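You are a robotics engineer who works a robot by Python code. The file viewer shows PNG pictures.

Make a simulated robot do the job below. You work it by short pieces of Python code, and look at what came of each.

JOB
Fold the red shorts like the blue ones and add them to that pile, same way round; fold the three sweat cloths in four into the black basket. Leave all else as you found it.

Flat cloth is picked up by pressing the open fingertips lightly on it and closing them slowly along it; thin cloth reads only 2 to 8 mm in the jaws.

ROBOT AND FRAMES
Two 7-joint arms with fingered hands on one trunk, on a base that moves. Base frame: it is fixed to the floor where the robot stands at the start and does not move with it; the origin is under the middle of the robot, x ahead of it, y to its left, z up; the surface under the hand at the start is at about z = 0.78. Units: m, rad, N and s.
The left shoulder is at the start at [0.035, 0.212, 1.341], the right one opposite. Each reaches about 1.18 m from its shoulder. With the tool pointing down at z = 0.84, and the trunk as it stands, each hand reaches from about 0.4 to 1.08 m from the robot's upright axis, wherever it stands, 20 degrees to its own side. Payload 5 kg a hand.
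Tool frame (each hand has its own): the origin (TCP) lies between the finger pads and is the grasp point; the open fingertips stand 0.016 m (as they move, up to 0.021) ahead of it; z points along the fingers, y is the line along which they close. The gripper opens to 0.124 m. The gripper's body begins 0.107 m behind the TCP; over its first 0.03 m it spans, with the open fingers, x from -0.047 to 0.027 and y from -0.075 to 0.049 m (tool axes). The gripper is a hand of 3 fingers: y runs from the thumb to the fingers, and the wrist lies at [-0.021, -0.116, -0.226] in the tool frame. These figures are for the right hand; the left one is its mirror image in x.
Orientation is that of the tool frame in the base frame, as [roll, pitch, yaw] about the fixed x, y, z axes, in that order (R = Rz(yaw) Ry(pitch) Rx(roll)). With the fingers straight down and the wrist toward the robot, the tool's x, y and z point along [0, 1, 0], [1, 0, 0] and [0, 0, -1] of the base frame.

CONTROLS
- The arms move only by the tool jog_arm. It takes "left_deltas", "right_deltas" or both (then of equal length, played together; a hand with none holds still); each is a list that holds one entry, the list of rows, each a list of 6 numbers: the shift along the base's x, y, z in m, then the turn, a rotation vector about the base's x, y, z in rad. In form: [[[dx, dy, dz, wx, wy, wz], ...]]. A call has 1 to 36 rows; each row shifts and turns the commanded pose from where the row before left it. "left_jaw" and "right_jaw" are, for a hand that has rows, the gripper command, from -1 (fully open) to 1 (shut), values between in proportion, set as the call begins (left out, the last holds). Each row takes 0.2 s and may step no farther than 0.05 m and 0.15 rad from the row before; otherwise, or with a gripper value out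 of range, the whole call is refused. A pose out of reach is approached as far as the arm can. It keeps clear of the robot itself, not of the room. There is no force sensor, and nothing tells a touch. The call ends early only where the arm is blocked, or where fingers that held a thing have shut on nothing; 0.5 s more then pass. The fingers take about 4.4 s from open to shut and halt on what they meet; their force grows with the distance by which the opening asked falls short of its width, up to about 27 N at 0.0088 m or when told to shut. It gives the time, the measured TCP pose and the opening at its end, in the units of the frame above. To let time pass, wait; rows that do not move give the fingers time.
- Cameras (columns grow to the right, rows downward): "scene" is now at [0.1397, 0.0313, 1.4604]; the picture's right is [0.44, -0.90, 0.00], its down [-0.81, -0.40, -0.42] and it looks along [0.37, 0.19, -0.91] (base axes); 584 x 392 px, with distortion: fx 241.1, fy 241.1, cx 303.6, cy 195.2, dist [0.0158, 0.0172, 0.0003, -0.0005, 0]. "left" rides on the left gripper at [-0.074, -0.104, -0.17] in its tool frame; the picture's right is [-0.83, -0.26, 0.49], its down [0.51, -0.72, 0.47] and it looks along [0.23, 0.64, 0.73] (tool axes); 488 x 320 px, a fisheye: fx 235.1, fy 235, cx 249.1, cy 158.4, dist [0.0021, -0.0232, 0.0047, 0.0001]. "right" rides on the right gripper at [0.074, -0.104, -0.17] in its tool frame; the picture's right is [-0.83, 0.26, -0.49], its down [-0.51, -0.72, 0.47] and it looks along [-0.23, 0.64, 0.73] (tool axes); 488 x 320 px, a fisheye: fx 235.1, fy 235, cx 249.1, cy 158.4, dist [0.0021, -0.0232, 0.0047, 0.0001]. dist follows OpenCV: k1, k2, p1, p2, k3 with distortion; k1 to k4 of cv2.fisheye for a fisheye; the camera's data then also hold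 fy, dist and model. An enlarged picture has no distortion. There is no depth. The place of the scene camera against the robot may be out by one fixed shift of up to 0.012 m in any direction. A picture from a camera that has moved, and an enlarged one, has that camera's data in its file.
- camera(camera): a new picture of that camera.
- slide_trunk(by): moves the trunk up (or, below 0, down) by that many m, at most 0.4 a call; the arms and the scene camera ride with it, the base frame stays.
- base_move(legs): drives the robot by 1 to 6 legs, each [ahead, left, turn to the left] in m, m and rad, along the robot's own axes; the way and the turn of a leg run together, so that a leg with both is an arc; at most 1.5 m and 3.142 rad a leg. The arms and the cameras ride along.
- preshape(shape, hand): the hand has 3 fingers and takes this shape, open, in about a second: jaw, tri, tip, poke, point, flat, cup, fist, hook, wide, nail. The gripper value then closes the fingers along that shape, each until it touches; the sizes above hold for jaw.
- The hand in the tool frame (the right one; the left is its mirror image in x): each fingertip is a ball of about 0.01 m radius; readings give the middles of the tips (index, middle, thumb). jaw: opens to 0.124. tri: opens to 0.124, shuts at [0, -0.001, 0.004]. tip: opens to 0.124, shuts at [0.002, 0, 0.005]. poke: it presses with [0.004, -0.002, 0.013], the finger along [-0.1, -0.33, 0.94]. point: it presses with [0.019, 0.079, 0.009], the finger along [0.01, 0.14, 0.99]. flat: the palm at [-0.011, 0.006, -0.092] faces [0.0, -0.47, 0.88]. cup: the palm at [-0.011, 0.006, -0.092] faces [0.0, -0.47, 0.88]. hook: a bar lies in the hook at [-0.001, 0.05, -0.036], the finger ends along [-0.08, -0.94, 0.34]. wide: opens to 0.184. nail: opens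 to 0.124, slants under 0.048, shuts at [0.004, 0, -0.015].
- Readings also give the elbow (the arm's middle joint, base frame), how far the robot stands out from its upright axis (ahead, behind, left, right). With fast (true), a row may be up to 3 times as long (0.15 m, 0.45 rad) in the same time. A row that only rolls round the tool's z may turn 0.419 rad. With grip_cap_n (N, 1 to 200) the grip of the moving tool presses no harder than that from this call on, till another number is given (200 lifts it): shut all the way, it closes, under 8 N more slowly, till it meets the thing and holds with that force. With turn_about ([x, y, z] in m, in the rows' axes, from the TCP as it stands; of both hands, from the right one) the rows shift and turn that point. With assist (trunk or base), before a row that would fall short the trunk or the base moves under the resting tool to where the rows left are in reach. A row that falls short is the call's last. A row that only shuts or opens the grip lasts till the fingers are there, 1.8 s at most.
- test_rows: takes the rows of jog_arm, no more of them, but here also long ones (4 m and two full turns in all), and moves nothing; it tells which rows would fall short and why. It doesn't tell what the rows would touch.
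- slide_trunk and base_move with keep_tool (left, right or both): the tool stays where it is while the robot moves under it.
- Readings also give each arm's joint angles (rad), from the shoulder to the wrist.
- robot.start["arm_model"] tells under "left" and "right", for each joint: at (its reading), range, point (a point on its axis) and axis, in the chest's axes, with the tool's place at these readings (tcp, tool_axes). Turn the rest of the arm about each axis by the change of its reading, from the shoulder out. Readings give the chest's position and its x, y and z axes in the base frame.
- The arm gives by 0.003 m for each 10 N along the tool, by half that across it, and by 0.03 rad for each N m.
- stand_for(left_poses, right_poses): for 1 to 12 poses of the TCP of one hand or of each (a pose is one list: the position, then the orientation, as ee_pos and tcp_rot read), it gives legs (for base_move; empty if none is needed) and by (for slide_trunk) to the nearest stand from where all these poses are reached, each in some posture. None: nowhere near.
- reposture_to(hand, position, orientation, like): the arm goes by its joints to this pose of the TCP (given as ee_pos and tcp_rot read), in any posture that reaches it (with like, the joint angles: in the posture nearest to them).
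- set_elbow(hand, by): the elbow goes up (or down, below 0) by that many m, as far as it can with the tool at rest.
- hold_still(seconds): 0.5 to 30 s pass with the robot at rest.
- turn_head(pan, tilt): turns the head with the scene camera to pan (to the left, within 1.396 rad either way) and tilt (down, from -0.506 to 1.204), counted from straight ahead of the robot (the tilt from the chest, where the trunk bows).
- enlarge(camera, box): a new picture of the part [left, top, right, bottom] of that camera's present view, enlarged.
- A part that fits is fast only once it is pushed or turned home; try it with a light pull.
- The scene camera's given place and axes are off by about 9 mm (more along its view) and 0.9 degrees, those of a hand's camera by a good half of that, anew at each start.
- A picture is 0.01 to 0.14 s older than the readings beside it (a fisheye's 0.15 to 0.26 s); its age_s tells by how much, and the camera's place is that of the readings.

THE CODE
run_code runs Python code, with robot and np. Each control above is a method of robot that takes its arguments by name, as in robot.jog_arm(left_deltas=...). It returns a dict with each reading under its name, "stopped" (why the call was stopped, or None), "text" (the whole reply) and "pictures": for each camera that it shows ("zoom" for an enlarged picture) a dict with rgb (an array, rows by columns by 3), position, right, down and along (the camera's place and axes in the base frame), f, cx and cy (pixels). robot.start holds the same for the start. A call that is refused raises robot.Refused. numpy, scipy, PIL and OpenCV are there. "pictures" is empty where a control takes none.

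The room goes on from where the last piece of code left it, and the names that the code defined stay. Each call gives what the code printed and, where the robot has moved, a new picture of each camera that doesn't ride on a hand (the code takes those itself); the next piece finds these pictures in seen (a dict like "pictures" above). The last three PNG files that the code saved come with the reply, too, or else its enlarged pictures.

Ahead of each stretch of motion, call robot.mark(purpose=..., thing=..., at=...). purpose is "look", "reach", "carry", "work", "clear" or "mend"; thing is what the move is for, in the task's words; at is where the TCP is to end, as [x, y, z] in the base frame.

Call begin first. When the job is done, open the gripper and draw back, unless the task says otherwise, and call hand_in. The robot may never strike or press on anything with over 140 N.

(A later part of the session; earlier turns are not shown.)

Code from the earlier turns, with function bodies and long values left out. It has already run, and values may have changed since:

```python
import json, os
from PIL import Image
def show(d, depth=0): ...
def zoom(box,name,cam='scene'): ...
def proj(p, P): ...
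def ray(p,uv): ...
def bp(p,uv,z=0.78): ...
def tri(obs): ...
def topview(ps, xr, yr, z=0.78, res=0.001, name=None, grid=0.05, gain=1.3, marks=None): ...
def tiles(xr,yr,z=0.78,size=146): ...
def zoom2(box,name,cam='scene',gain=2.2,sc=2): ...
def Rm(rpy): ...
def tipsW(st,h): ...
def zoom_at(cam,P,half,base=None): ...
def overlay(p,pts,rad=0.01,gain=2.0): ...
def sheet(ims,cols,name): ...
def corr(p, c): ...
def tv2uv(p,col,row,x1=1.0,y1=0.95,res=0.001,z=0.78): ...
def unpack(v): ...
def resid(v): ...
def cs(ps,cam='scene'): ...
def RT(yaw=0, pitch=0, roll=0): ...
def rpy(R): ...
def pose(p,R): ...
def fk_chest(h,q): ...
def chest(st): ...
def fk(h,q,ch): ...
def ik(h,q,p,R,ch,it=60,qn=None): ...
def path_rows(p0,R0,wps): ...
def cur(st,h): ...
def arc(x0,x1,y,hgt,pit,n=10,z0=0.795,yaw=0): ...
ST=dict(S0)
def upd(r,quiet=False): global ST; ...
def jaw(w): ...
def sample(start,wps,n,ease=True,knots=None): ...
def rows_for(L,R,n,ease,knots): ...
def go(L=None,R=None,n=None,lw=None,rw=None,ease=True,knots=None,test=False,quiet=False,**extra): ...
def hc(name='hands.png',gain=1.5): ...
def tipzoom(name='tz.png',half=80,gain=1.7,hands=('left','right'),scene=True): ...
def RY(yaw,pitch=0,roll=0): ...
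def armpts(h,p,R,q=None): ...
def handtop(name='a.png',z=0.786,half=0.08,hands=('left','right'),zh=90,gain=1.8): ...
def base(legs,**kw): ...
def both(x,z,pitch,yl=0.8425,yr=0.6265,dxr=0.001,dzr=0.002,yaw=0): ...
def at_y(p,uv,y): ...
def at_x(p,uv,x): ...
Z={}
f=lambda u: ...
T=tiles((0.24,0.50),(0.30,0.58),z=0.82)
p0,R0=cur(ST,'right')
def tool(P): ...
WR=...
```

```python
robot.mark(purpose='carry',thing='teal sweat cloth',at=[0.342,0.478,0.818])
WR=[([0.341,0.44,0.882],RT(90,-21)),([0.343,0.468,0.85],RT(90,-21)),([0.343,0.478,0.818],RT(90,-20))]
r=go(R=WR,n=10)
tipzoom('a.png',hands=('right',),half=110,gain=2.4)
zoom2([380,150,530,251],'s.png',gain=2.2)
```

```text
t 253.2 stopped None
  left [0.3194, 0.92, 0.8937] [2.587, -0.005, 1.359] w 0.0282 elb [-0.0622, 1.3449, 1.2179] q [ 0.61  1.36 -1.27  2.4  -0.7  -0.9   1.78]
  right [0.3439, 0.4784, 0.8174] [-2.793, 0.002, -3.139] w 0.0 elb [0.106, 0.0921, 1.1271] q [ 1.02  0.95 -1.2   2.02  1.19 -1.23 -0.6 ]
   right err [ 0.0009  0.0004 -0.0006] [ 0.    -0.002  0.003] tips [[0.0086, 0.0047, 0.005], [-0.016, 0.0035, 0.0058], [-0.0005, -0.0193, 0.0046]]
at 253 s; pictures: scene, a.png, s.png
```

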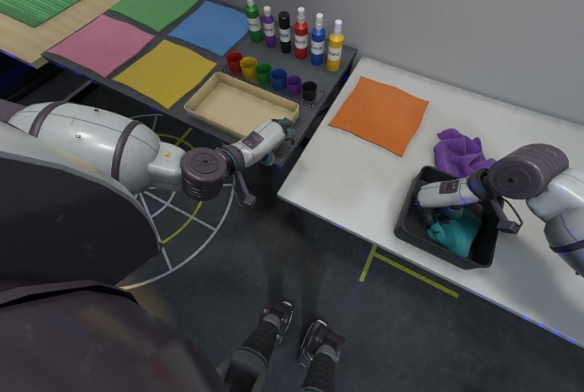

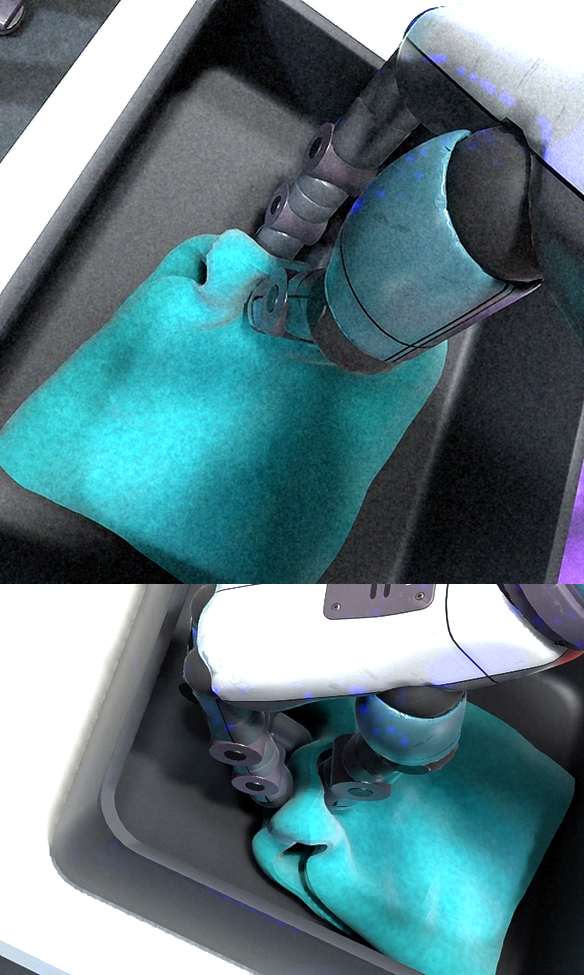

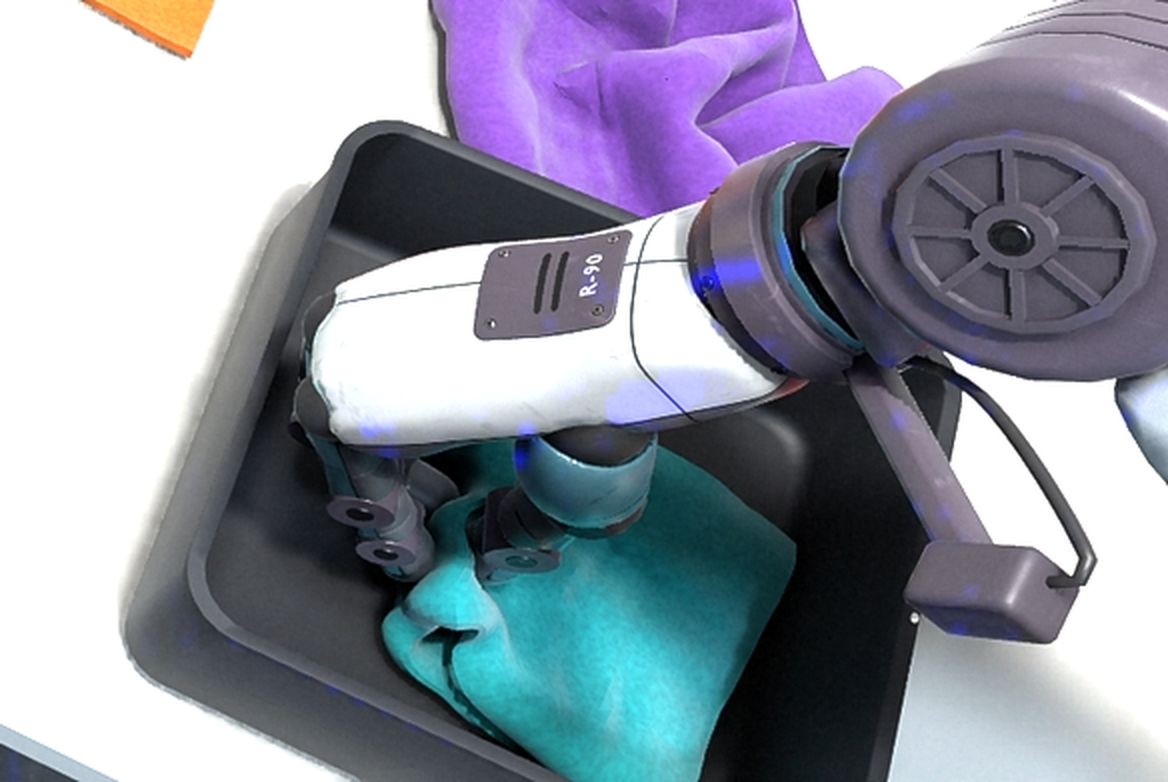

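```python
robot.mark(purpose='clear',thing='teal sweat cloth',at=[0.343,0.47,0.88])
r=go(R=[([0.343,0.477,0.817],RT(90,-9))],n=5,rw=0.03,quiet=True)
r=go(R=[([0.344,0.475,0.84],RT(90,-6)),([0.348,0.468,0.875],RT(90,0))],n=6)
tipzoom('a.png',hands=('right',),half=110,gain=2.4)
zoom2([380,150,530,251],'s.png',gain=2.2)
```

```text
t 256.1 stopped None
  left [0.3194, 0.9199, 0.8936] [2.587, -0.005, 1.359] w 0.0282 elb [-0.0622, 1.3449, 1.2179] q [ 0.61  1.36 -1.27  2.4  -0.7  -0.9   1.78]
  right [0.349, 0.4679, 0.8753] [-3.14, -0.002, -3.138] w 0.0315 elb [0.055, 0.0489, 1.1629] q [ 0.95  1.1  -1.04  2.02  1.61 -1.02 -0.9 ]
   right err [ 0.001  -0.0001  0.0003] [-0.002  0.002  0.004] tips [[0.0074, 0.0255, 0.0046], [-0.0147, 0.0258, 0.004], [0.0003, -0.0257, 0.0043]]
at 256 s; pictures: scene, a.png, s.png
```

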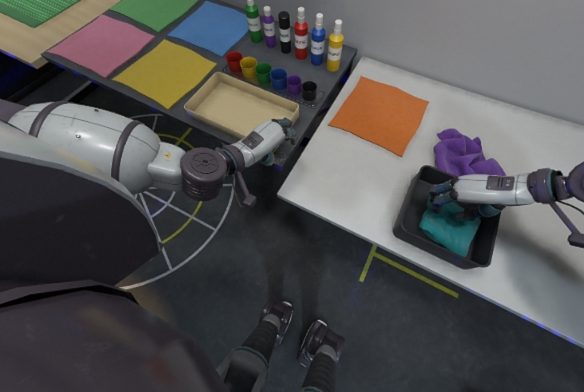

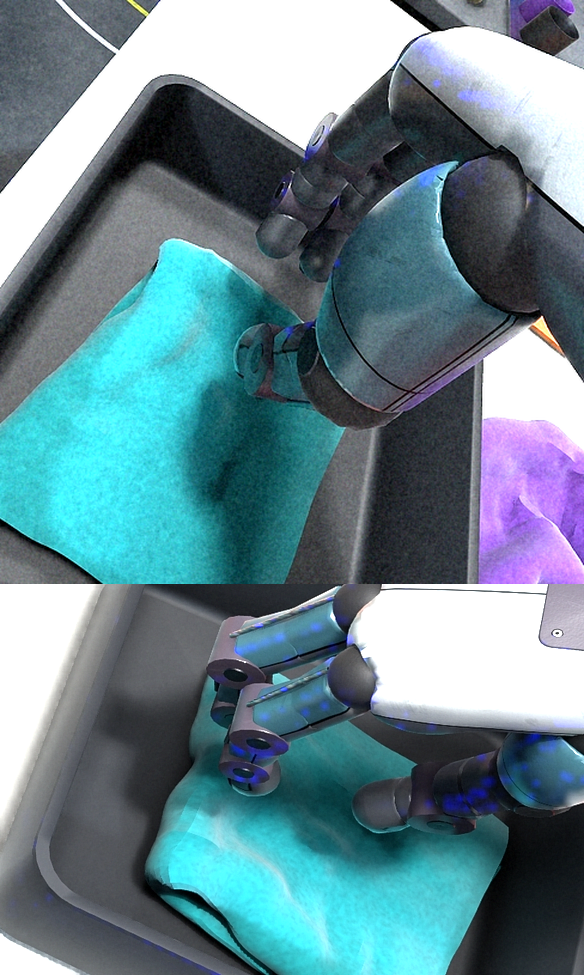

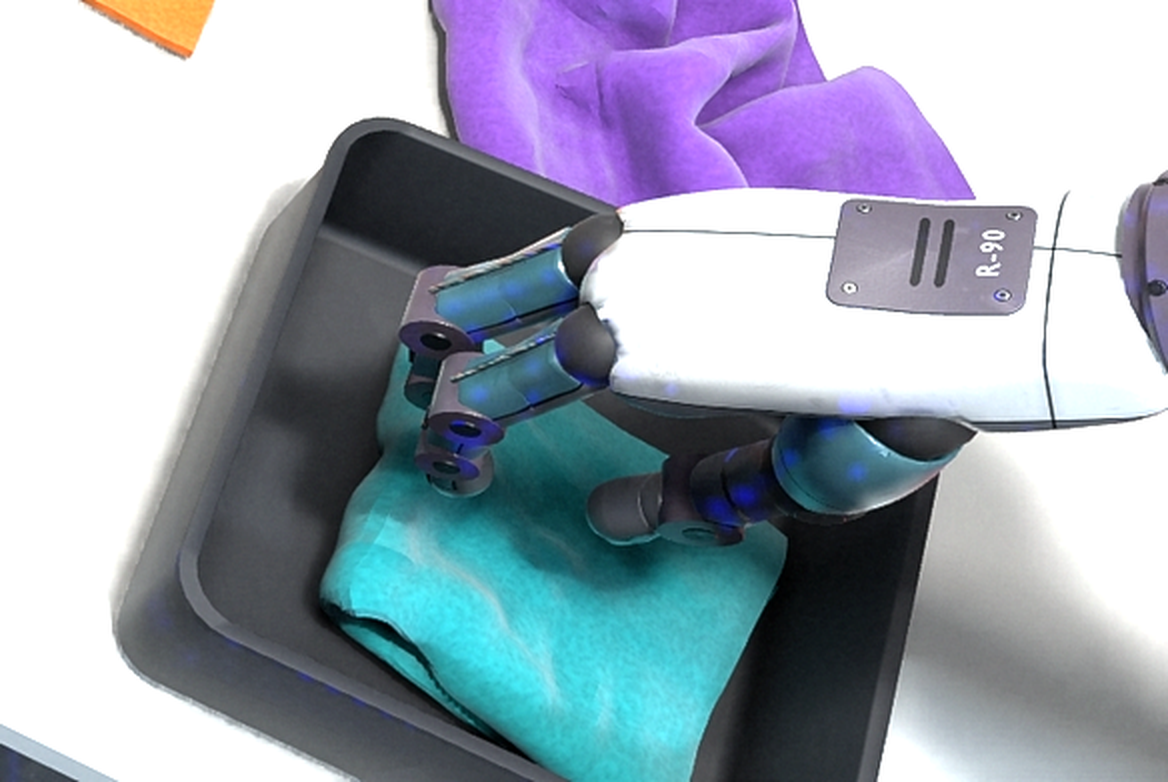

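```python
T=tiles((0.24,0.50),(0.30,0.58),z=0.82)
topview(cs(T),(0.22,0.52),(0.29,0.59),z=0.856,res=0.0005,name='a.png',gain=2.2,grid=0.02)
topview(cs(T),(0.22,0.52),(0.29,0.59),z=0.80,res=0.0005,name='b.png',gain=2.2,grid=0.02)
ph=cs(zoom_at('right',np.array([0.36,0.44,0.80]),120),'right')
topview(ph,(0.22,0.52),(0.29,0.59),z=0.80,res=0.0005,name='c.png',gain=2.4,grid=0.02)
sheet([Image.open(n).copy() for n in('a.png','b.png','c.png')],3,'a.png'); os.remove('b.png'); os.remove('c.png')
```

```text
at 256 s; pictures: a.png
```

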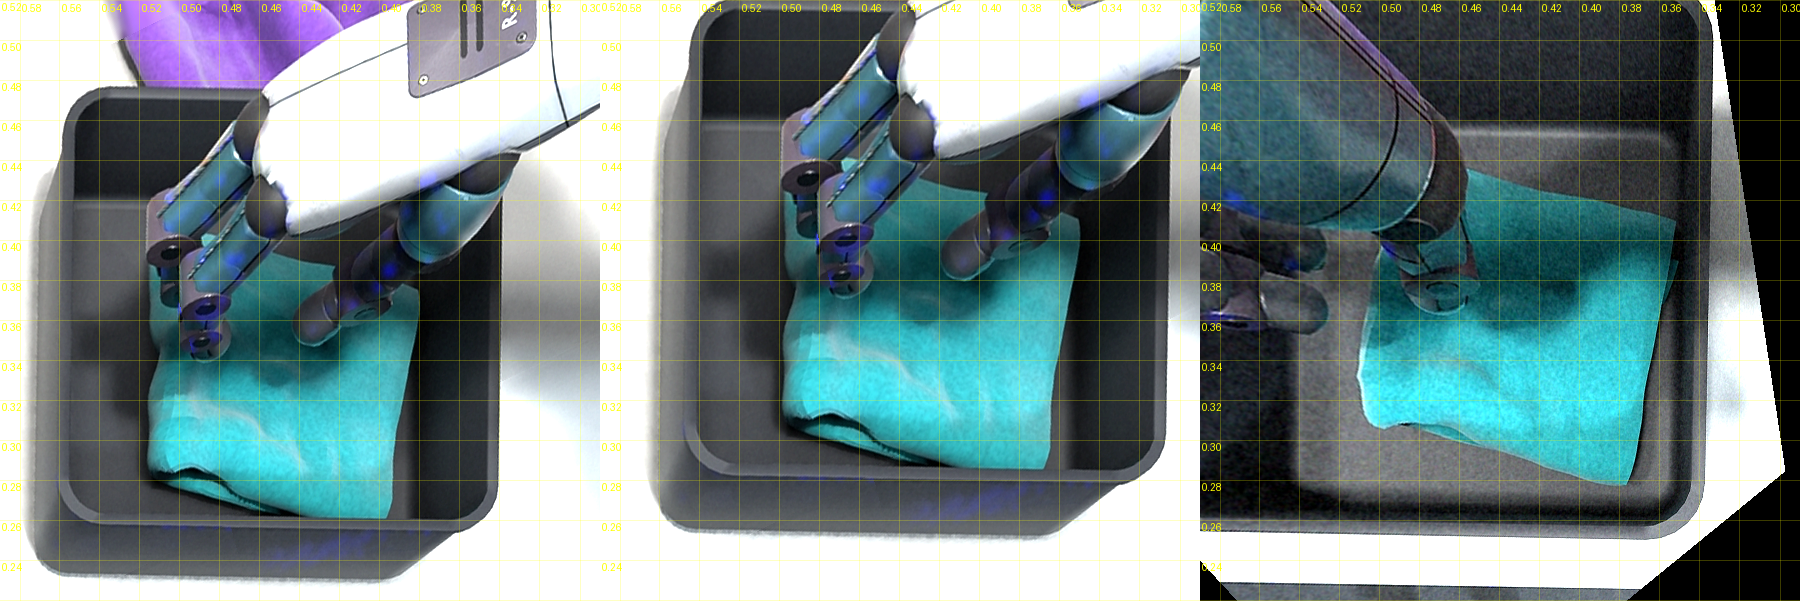

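```python
robot.mark(purpose='work',thing='teal sweat cloth',at=[0.323,0.461,0.811])
r=go(R=[([0.327,0.457,0.845],RT(90,-2)),([0.323,0.462,0.811],RT(90,-3))],n=7)
tipzoom('a.png',hands=('right',),half=110,gain=2.4)
T=tiles((0.50,0.84),(0.56,0.91))
topview(cs(T),(0.48,0.86),(0.54,0.92),z=0.782,res=0.0005,name='b.png',grid=0.02)
```

```text
t 258.0 stopped None
  left [0.319, 0.92, 0.8937] [2.587, -0.005, 1.359] w 0.0282 elb [-0.0622, 1.3449, 1.2179] q [ 0.61  1.36 -1.27  2.4  -0.7  -0.9   1.78]
  right [0.3237, 0.4627, 0.8132] [-3.094, 0.005, -3.138] w 0.0306 elb [0.044, 0.0491, 1.15] q [ 0.89  1.1  -1.11  2.01  1.5  -0.94 -0.9 ]
   right err [0.0007 0.0007 0.0022] [ 0.005 -0.005  0.004] tips [[0.0076, 0.0237, 0.0053], [-0.0152, 0.0241, 0.0049], [0.0003, -0.0257, 0.0043]]
at 258 s; pictures: scene, a.png, b.png
```

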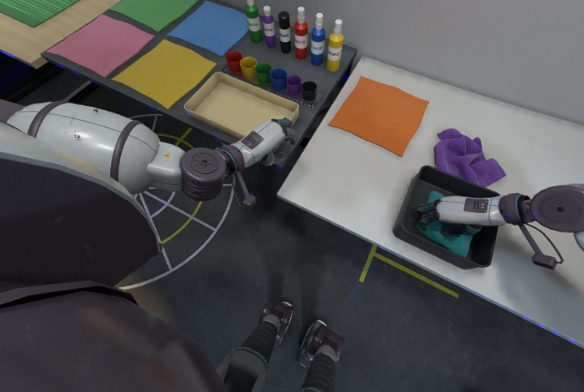

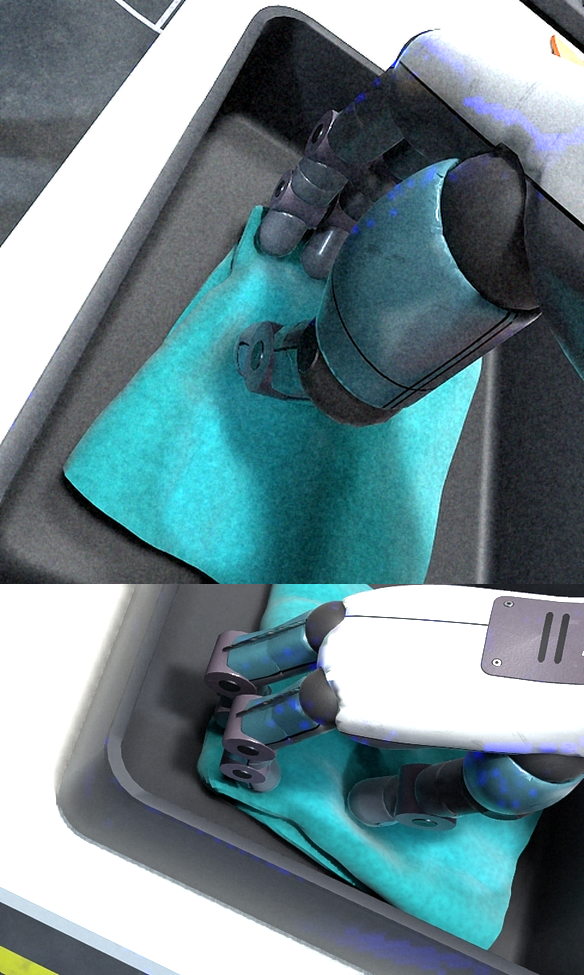

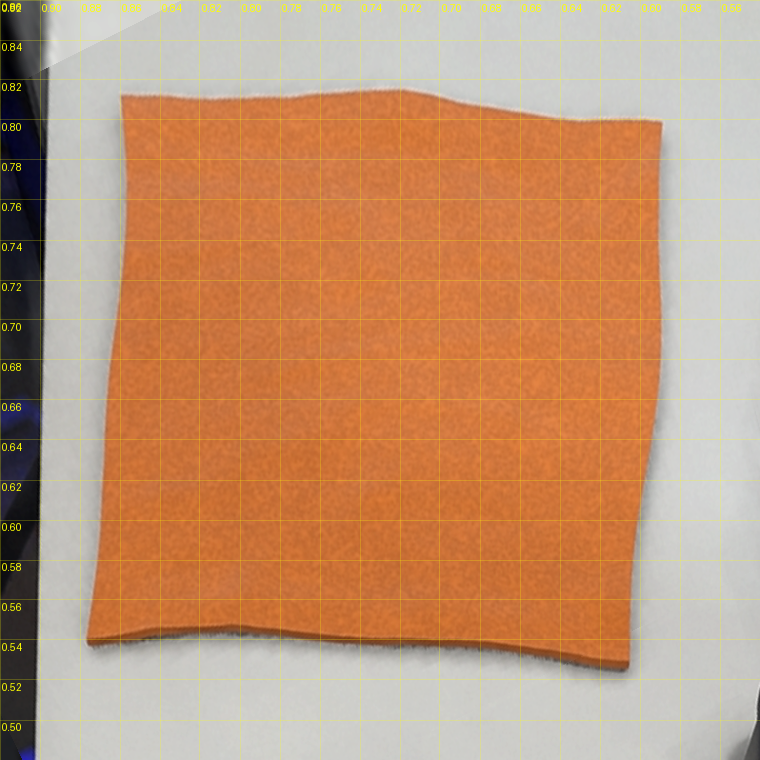

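```python
robot.mark(purpose='reach',thing='orange sweat cloth',at=[0.670,0.618,0.7935])
WR=[([0.326,0.462,0.86],RT(88,0)),([0.37,0.48,0.915],RT(70,2)),([0.55,0.57,0.91],RT(20,3)),([0.662,0.615,0.855],RT(-3,0.5)),([0.669,0.618,0.825],RT(-3,0.5))]
WL=[([0.34,0.915,0.897],RT(-12,30)),([0.42,0.895,0.90],RT(-10,22)),([0.56,0.865,0.89],RT(-6,10)),([0.672,0.843,0.852],RT(-3,0.5)),([0.680,0.841,0.824],RT(-3,0.5))]
r=go(L=WL,R=WR,n=24,lw=0.042,rw=0.042)
handtop('a.png',z=0.782)
tipzoom('b.png',half=90)
print(tipsW(ST,'left'),tipsW(ST,'right'))
```

```text
t 263.3 stopped None
  left [0.6794, 0.8406, 0.8237] [3.138, 0.003, 1.514] w 0.0384 elb [0.2267, 1.1449, 1.131] q [ 1.26  0.65 -1.31  1.44  0.64 -0.95  0.9 ]
  right [0.6698, 0.619, 0.8239] [3.131, -0.002, 1.519] w 0.0414 elb [0.2239, 0.3051, 1.038] q [ 1.06  0.4  -0.99  1.44  0.34 -1.23  0.92]
   left err [-0.0006 -0.0004 -0.0003] [-0.003  0.005 -0.004] tips [[-0.0072, 0.0311, 0.0046], [0.016, 0.0315, 0.0055], [0.0, -0.032, 0.0038]]
   right err [ 0.0008  0.001  -0.0011] [ 0.002 -0.002  0.001] tips [[0.0091, 0.0308, 0.0045], [-0.0157, 0.0313, 0.0054], [-0.0003, -0.0316, 0.004]]
[[0.7101 0.8316 0.8192]
 [0.7118 0.8548 0.8183]
 [0.6475 0.8424 0.8198]] [[0.7011 0.6265 0.8197]
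 [0.7003 0.6017 0.8188]
 [0.6383 0.6203 0.8196]]
at 263 s; pictures: scene, a.png, b.png
```

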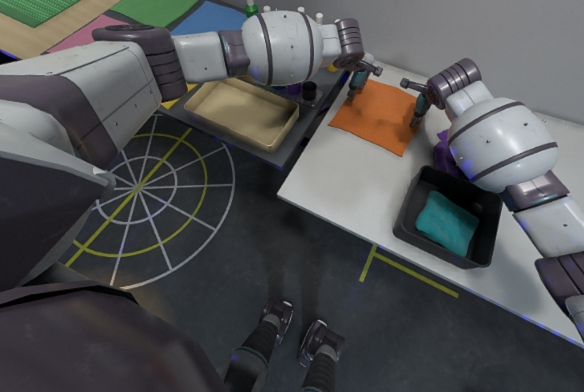

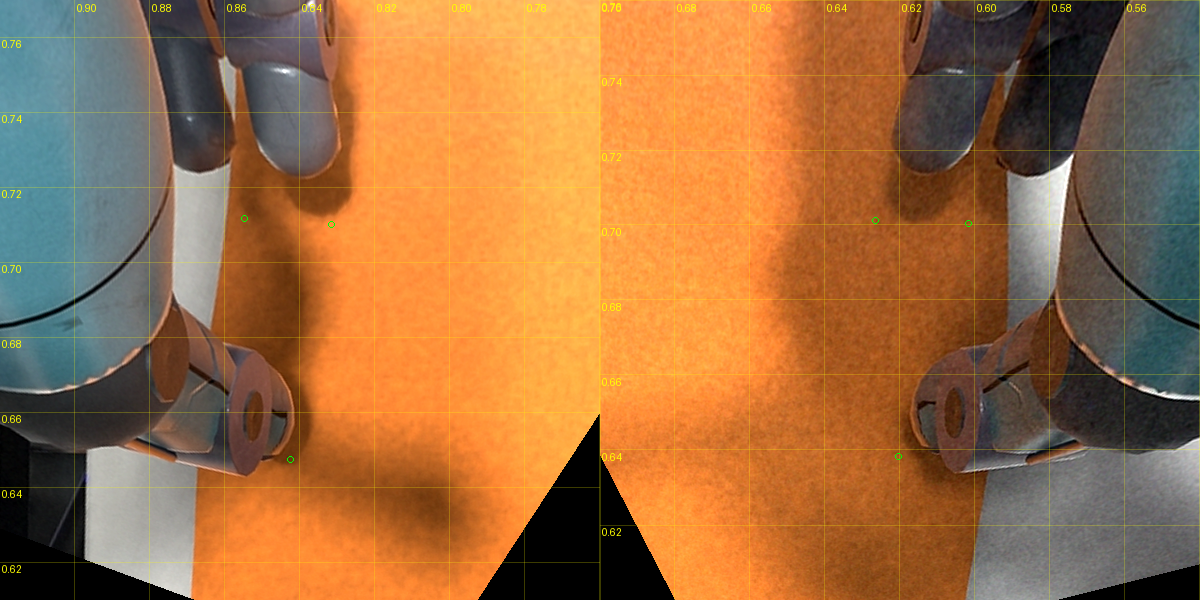

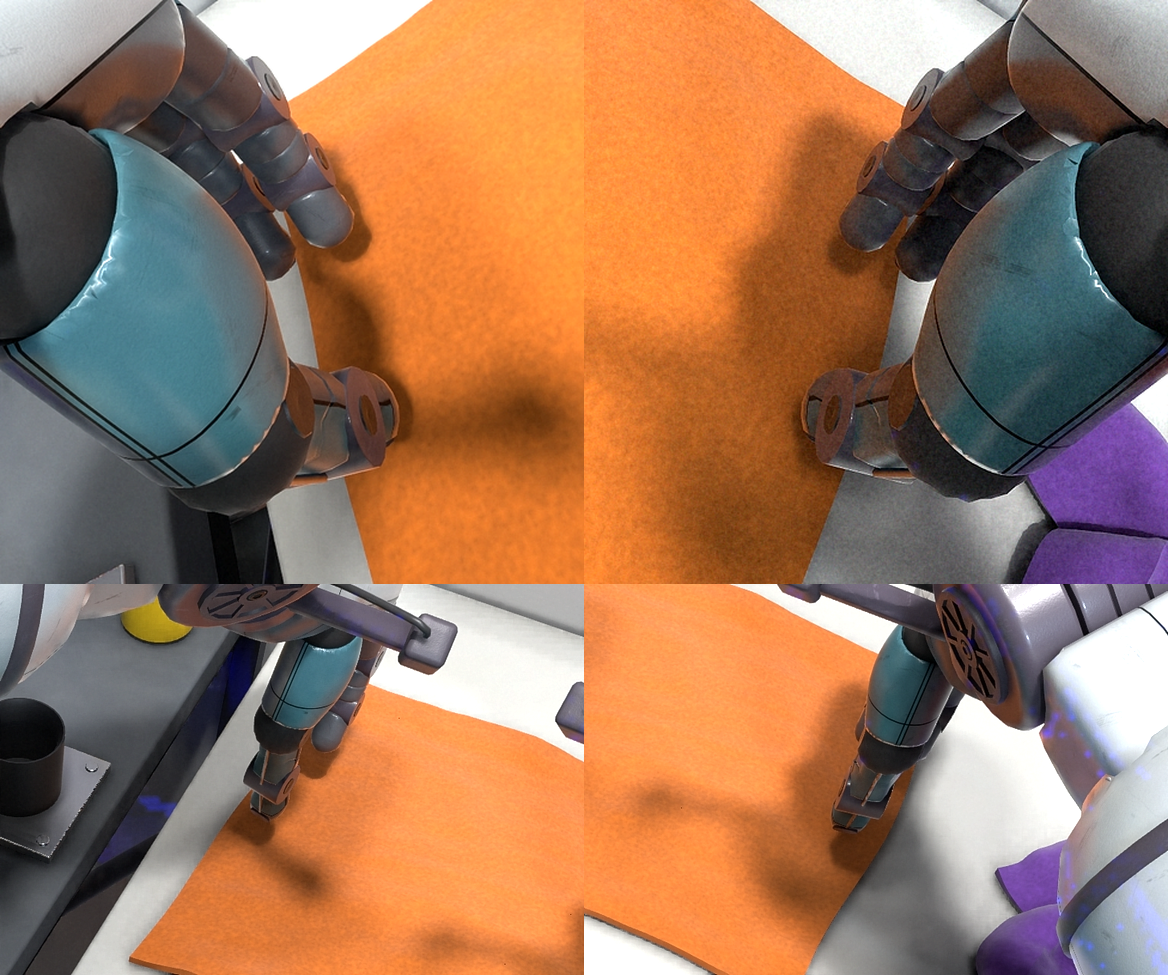

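```python
r=go(L=[([0.680,0.837,0.7915],RT(-3,0.5))],R=[([0.669,0.619,0.793],RT(-3,0.5))],n=5)
print(tipsW(ST,'left'),tipsW(ST,'right'))
```

```text
t 264.7 stopped None
  left [0.6789, 0.8371, 0.7943] [3.136, 0.003, 1.514] w 0.039 elb [0.2282, 1.1351, 1.1191] q [ 1.24  0.62 -1.32  1.39  0.61 -0.91  0.91]
  right [0.6699, 0.6201, 0.7984] [3.128, -0.003, 1.519] w 0.0417 elb [0.2179, 0.312, 1.0291] q [ 1.04  0.38 -1.    1.39  0.31 -1.18  0.93]
   left err [-0.0011  0.0001  0.0028] [-0.003  0.003 -0.004] tips [[-0.0072, 0.0311, 0.0046], [0.016, 0.0315, 0.0055], [0.0, -0.032, 0.0038]]
   right err [0.0009 0.0011 0.0054] [ 0.003 -0.005  0.001] tips [[0.0093, 0.0311, 0.0047], [-0.0162, 0.031, 0.0048], [-0.0008, -0.0319, 0.0043]]
[[0.7096 0.8281 0.7899]
 [0.7113 0.8513 0.7889]
 [0.647  0.8389 0.7903]] [[0.7015 0.6278 0.7942]
 [0.7001 0.6023 0.794 ]
 [0.6381 0.621  0.7937]]
at 265 s; pictures: scene
```

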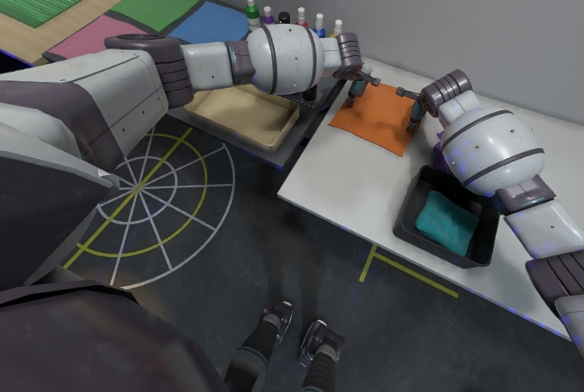

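```python
r=go(L=[([0.680,0.837,0.7913],RT(-3,1.0))],R=[([0.669,0.619,0.794],RT(-3,0.7))],n=10,lw=0,rw=0)
tipzoom('b.png',half=90)
```

```text
t 268.8 stopped None
  left [0.6793, 0.835, 0.7957] [3.124, 0.007, 1.513] w 0.0 elb [0.2262, 1.1359, 1.1182] q [ 1.24  0.62 -1.32  1.4   0.6  -0.9   0.92]
  right [0.67, 0.6201, 0.798] [3.128, -0.005, 1.519] w 0.0 elb [0.219, 0.312, 1.029] q [ 1.04  0.38 -1.    1.39  0.31 -1.18  0.93]
   left err [-0.0007 -0.002   0.0044] [-0.007  0.    -0.005] tips [[-0.0086, 0.0025, 0.0053], [0.0168, 0.0032, 0.0044], [0.0008, -0.0143, 0.0052]]
   right err [0.001  0.0011 0.004 ] [ 0.005 -0.002  0.001] tips [[0.0099, 0.0022, 0.0045], [-0.0151, 0.0016, 0.0036], [-0.0003, -0.0145, 0.0029]]
at 269 s; pictures: scene, b.png
```

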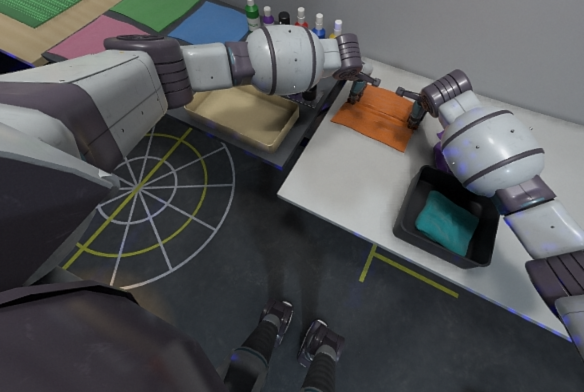

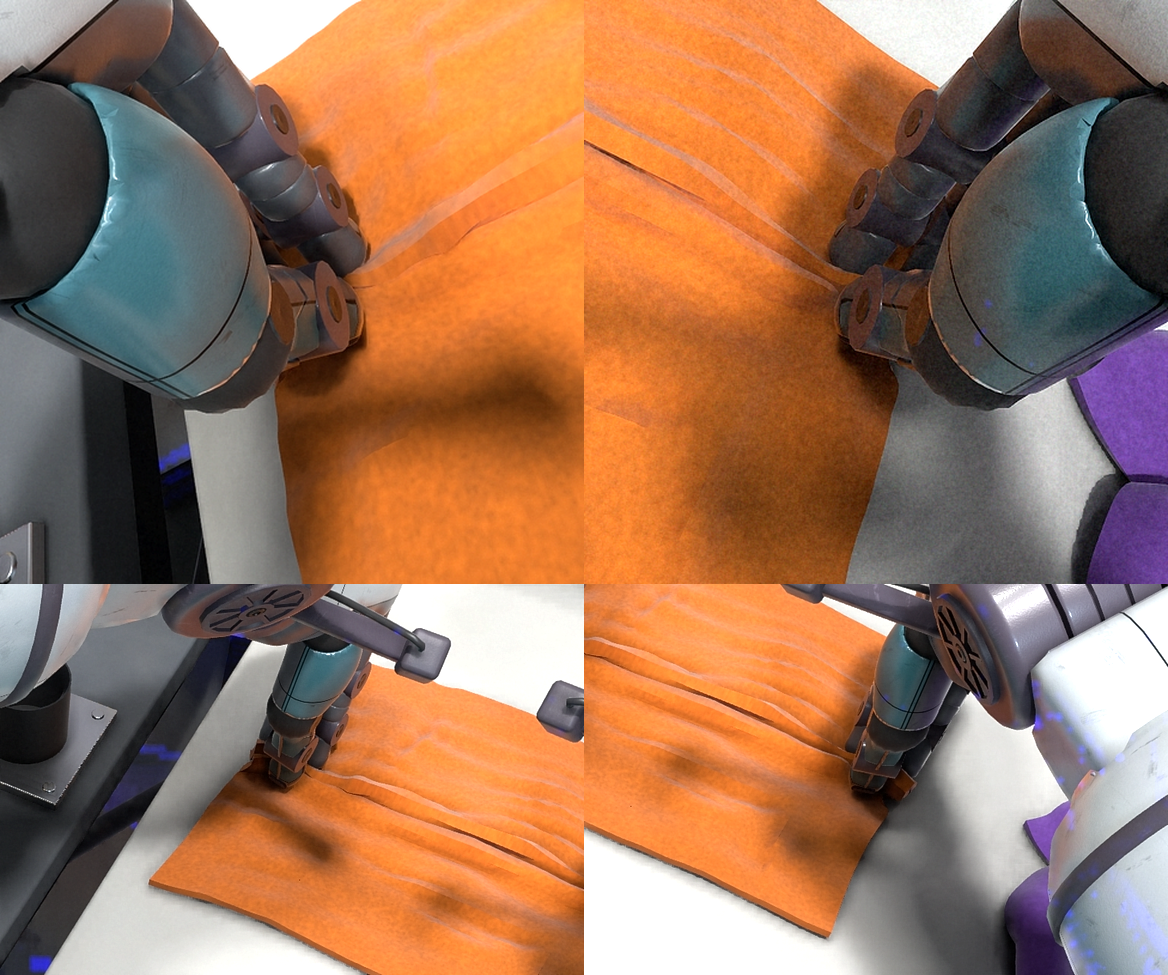

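```python
robot.mark(purpose='work',thing='orange sweat cloth',at=[0.46,0.842,0.94])
WL=[([0.680,0.8355,0.86],RT(-3,10)),([0.665,0.836,0.935],RT(-2,24)),([0.58,0.839,0.95],RT(0,30)),([0.45,0.842,0.94],RT(0,30))]
WR=[([0.669,0.6195,0.862],RT(-3,10)),([0.657,0.620,0.937],RT(-2,24)),([0.579,0.623,0.952],RT(0,30)),([0.451,0.626,0.942],RT(0,30))]
r=go(L=WL,R=WR,n=22)
ps=hc()
zoom2([260,70,460,204],'s.png',gain=1.5)
```

```text
t 273.6 stopped None
  left [0.449, 0.8423, 0.9389] [2.621, 0.0, 1.566] w 0.0 elb [0.0618, 1.2701, 1.117] q [ 0.9   1.   -1.23  2.31 -0.26 -1.23  1.47]
  right [0.4512, 0.6267, 0.9423] [2.616, 0.002, 1.575] w 0.0 elb [0.0861, 0.198, 0.9928] q [ 0.74  0.65 -1.07  2.25 -0.35 -1.4   1.21]
   left err [-0.001   0.0003 -0.0011] [ 0.     0.003 -0.005] tips [[-0.0086, 0.0005, 0.0039], [0.0163, 0.0036, 0.0046], [0.0013, -0.0124, 0.0035]]
   right err [0.0002 0.0007 0.0003] [-0.002 -0.002  0.004] tips [[0.0099, 0.0022, 0.0045], [-0.0151, 0.0016, 0.0036], [-0.0003, -0.0145, 0.0029]]
at 275 s; pictures: scene, hands.png, s.png
```

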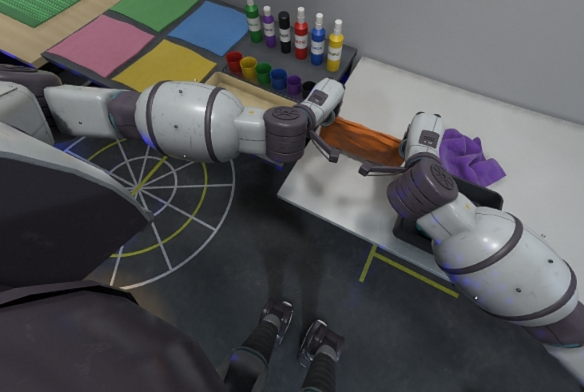

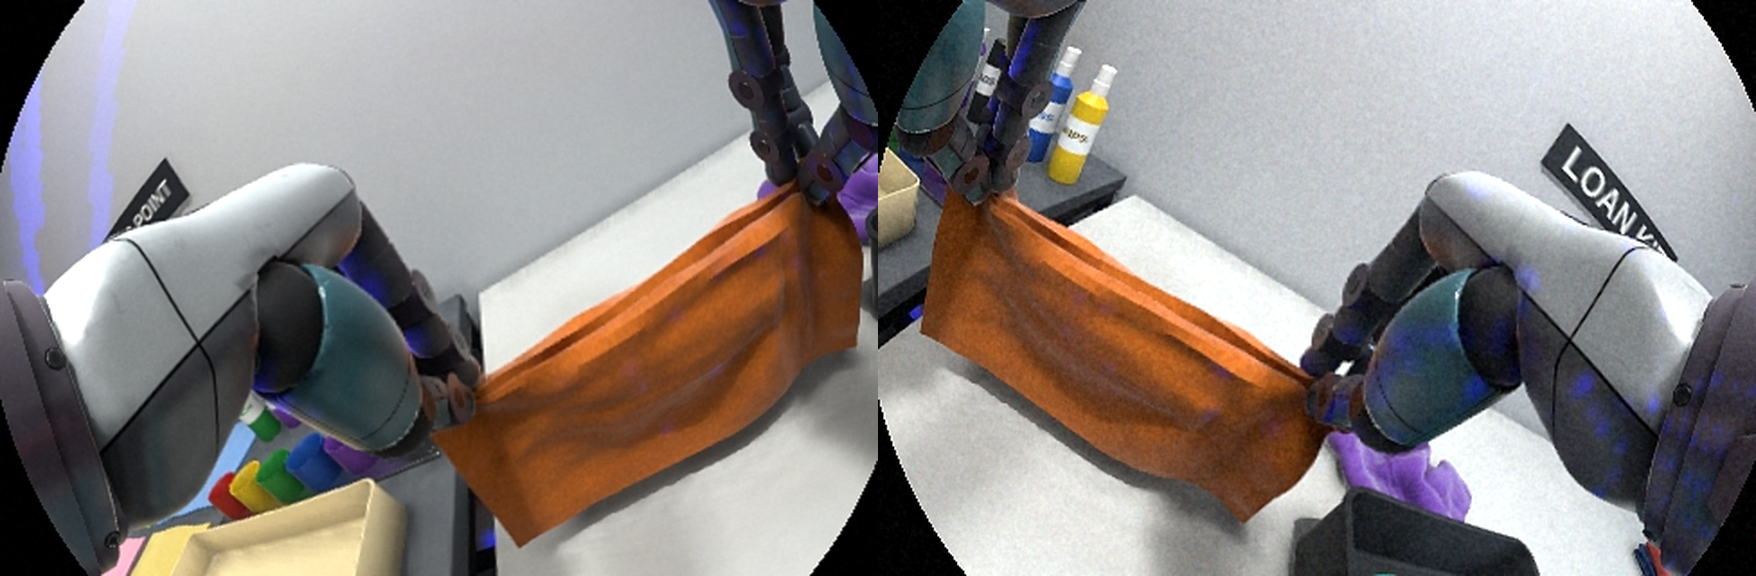

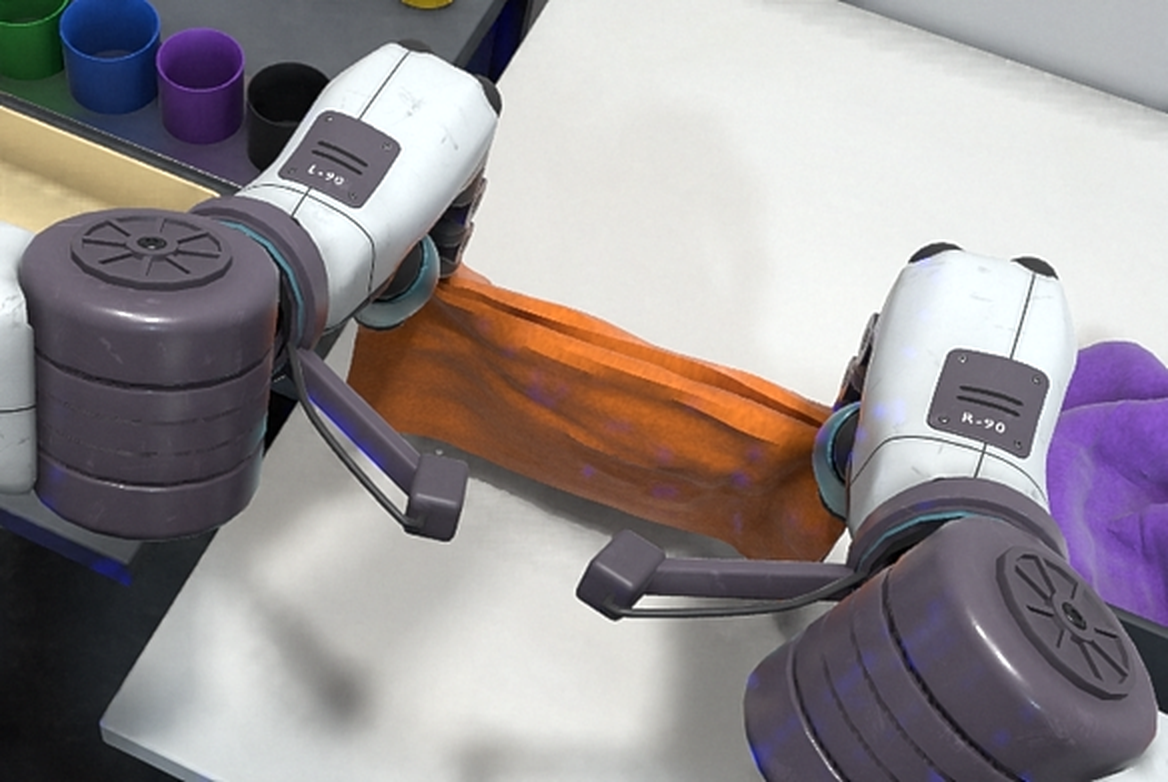

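```python
robot.mark(purpose='work',thing='orange sweat cloth',at=[0.296,0.842,0.812])
k=dict(yl=0.842,yr=0.6265)
W=[both(0.432,0.919,31,**k),both(0.402,0.899,33,**k),both(0.352,0.858,38,**k),both(0.322,0.833,41,**k),both(0.296,0.812,43,**k)]
r=go(L=[w[0] for w in W],R=[w[1] for w in W],n=16)
ps=hc()
T=tiles((0.22,0.55),(0.55,0.92))
topview(cs(T),(0.2,0.56),(0.52,0.94),z=0.785,res=0.0005,name='a.png',marks=np.vstack([tipsW(ST,'left'),tipsW(ST,'right')]))
```

```text
t 278.6 stopped None
  left [0.2959, 0.8417, 0.8111] [2.393, -0.001, 1.565] w 0.0 elb [-0.04, 1.2651, 1.0591] q [ 0.52  0.99 -1.43  2.22 -1.08 -1.32  1.84]
  right [0.298, 0.6272, 0.8141] [2.391, -0.003, 1.575] w 0.0 elb [-0.05, 0.179, 0.9581] q [ 0.41  0.7  -1.3   2.17 -1.1  -1.33  1.59]
   left err [-0.0001 -0.0003 -0.0009] [ 0.001  0.002 -0.006] tips [[-0.0083, 0.0002, 0.0045], [0.0152, 0.0047, 0.0059], [0.0012, -0.0107, 0.0036]]
   right err [0.001  0.0007 0.0001] [ 0.003 -0.     0.004] tips [[0.0099, 0.0022, 0.0045], [-0.0154, 0.0021, 0.0052], [-0.0003, -0.0138, 0.0023]]
at 279 s; pictures: scene, hands.png, a.png
```

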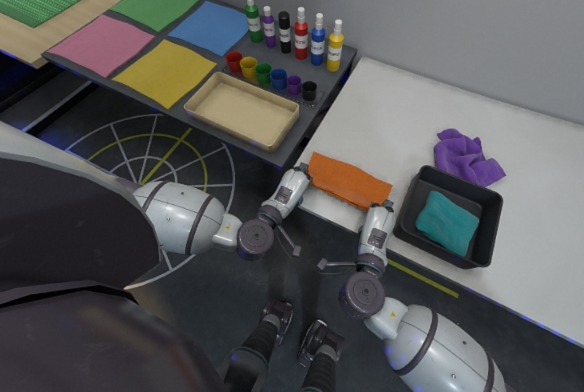

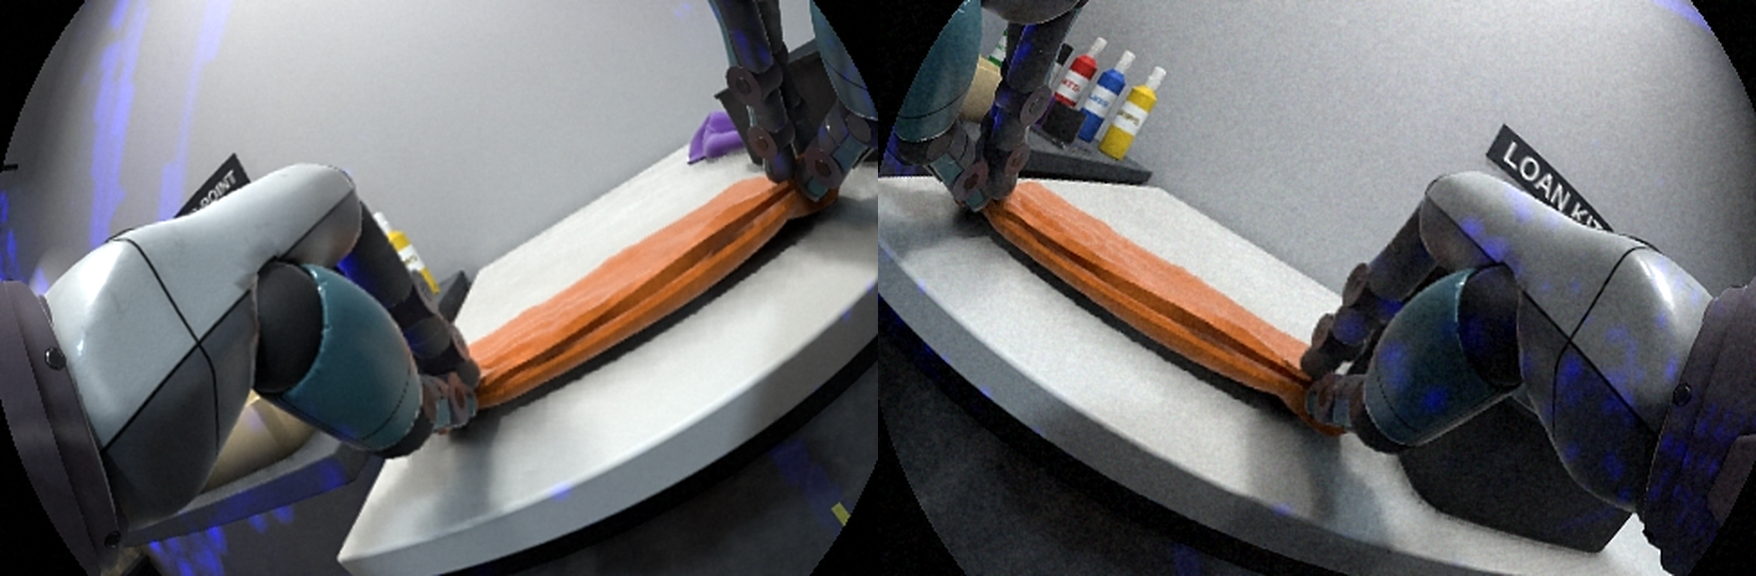

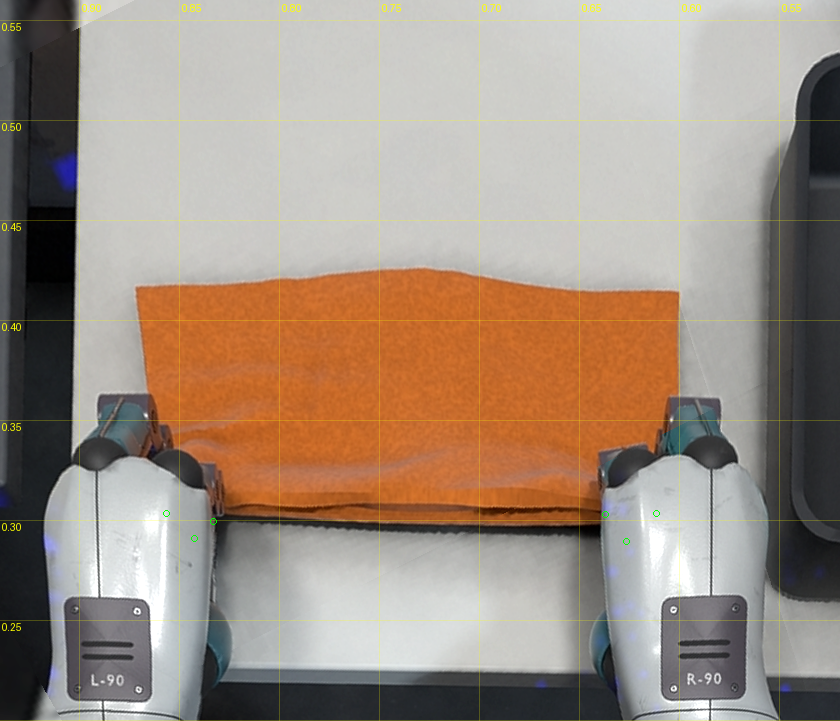

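```python
robot.mark(purpose='clear',thing='orange sweat cloth',at=[0.272,0.843,0.848])
W=[both(0.294,0.8145,43,**k)]
r=go(L=[w[0] for w in W],R=[w[1] for w in W],n=5,lw=0.03,rw=0.03,quiet=True)
W=[both(0.277,0.826,39,**k),both(0.272,0.848,22,**k)]
r=go(L=[w[0] for w in W],R=[w[1] for w in W],n=6)
ims=[];Z={}
for h,P in [('right',[0.32,0.865,0.795]),('left',[0.32,0.605,0.795]),('left',[0.34,0.865,0.795]),('right',[0.34,0.605,0.795])]:
    p=cs(zoom_at(h,np.array(P),55),h); Z[(h,P[1])]=p
    ims.append(Image.fromarray(np.clip(p['rgb']*1.6,0,255).astype(np.uint8)))
sheet(ims,2,'b.png')
T=tiles((0.22,0.55),(0.55,0.92))
topview(cs(T),(0.2,0.56),(0.52,0.94),z=0.785,res=0.0005,name='a.png',marks=np.vstack([tipsW(ST,'left'),tipsW(ST,'right')]))
```

```text
t 282.3 stopped None
  left [0.2718, 0.8417, 0.8471] [2.759, -0.002, 1.568] w 0.0318 elb [-0.0221, 1.286, 1.097] q [ 0.61  1.07 -1.35  2.45 -0.51 -1.34  1.57]
  right [0.2738, 0.6274, 0.8502] [2.756, -0.001, 1.577] w 0.0312 elb [-0.0262, 0.1781, 0.963] q [ 0.46  0.7  -1.2   2.39 -0.57 -1.48  1.29]
   left err [-0.0002 -0.0003 -0.0009] [ 0.002  0.001 -0.003] tips [[-0.0081, 0.0251, 0.0037], [0.0161, 0.0239, 0.0039], [0.001, -0.0262, 0.0028]]
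   right err [0.0008 0.0009 0.0002] [ 0.001 -0.002  0.006] tips [[0.008, 0.0236, 0.0048], [-0.0153, 0.0251, 0.0043], [-0.0007, -0.0259, 0.0038]]
at 282 s; pictures: scene, b.png, a.png
```

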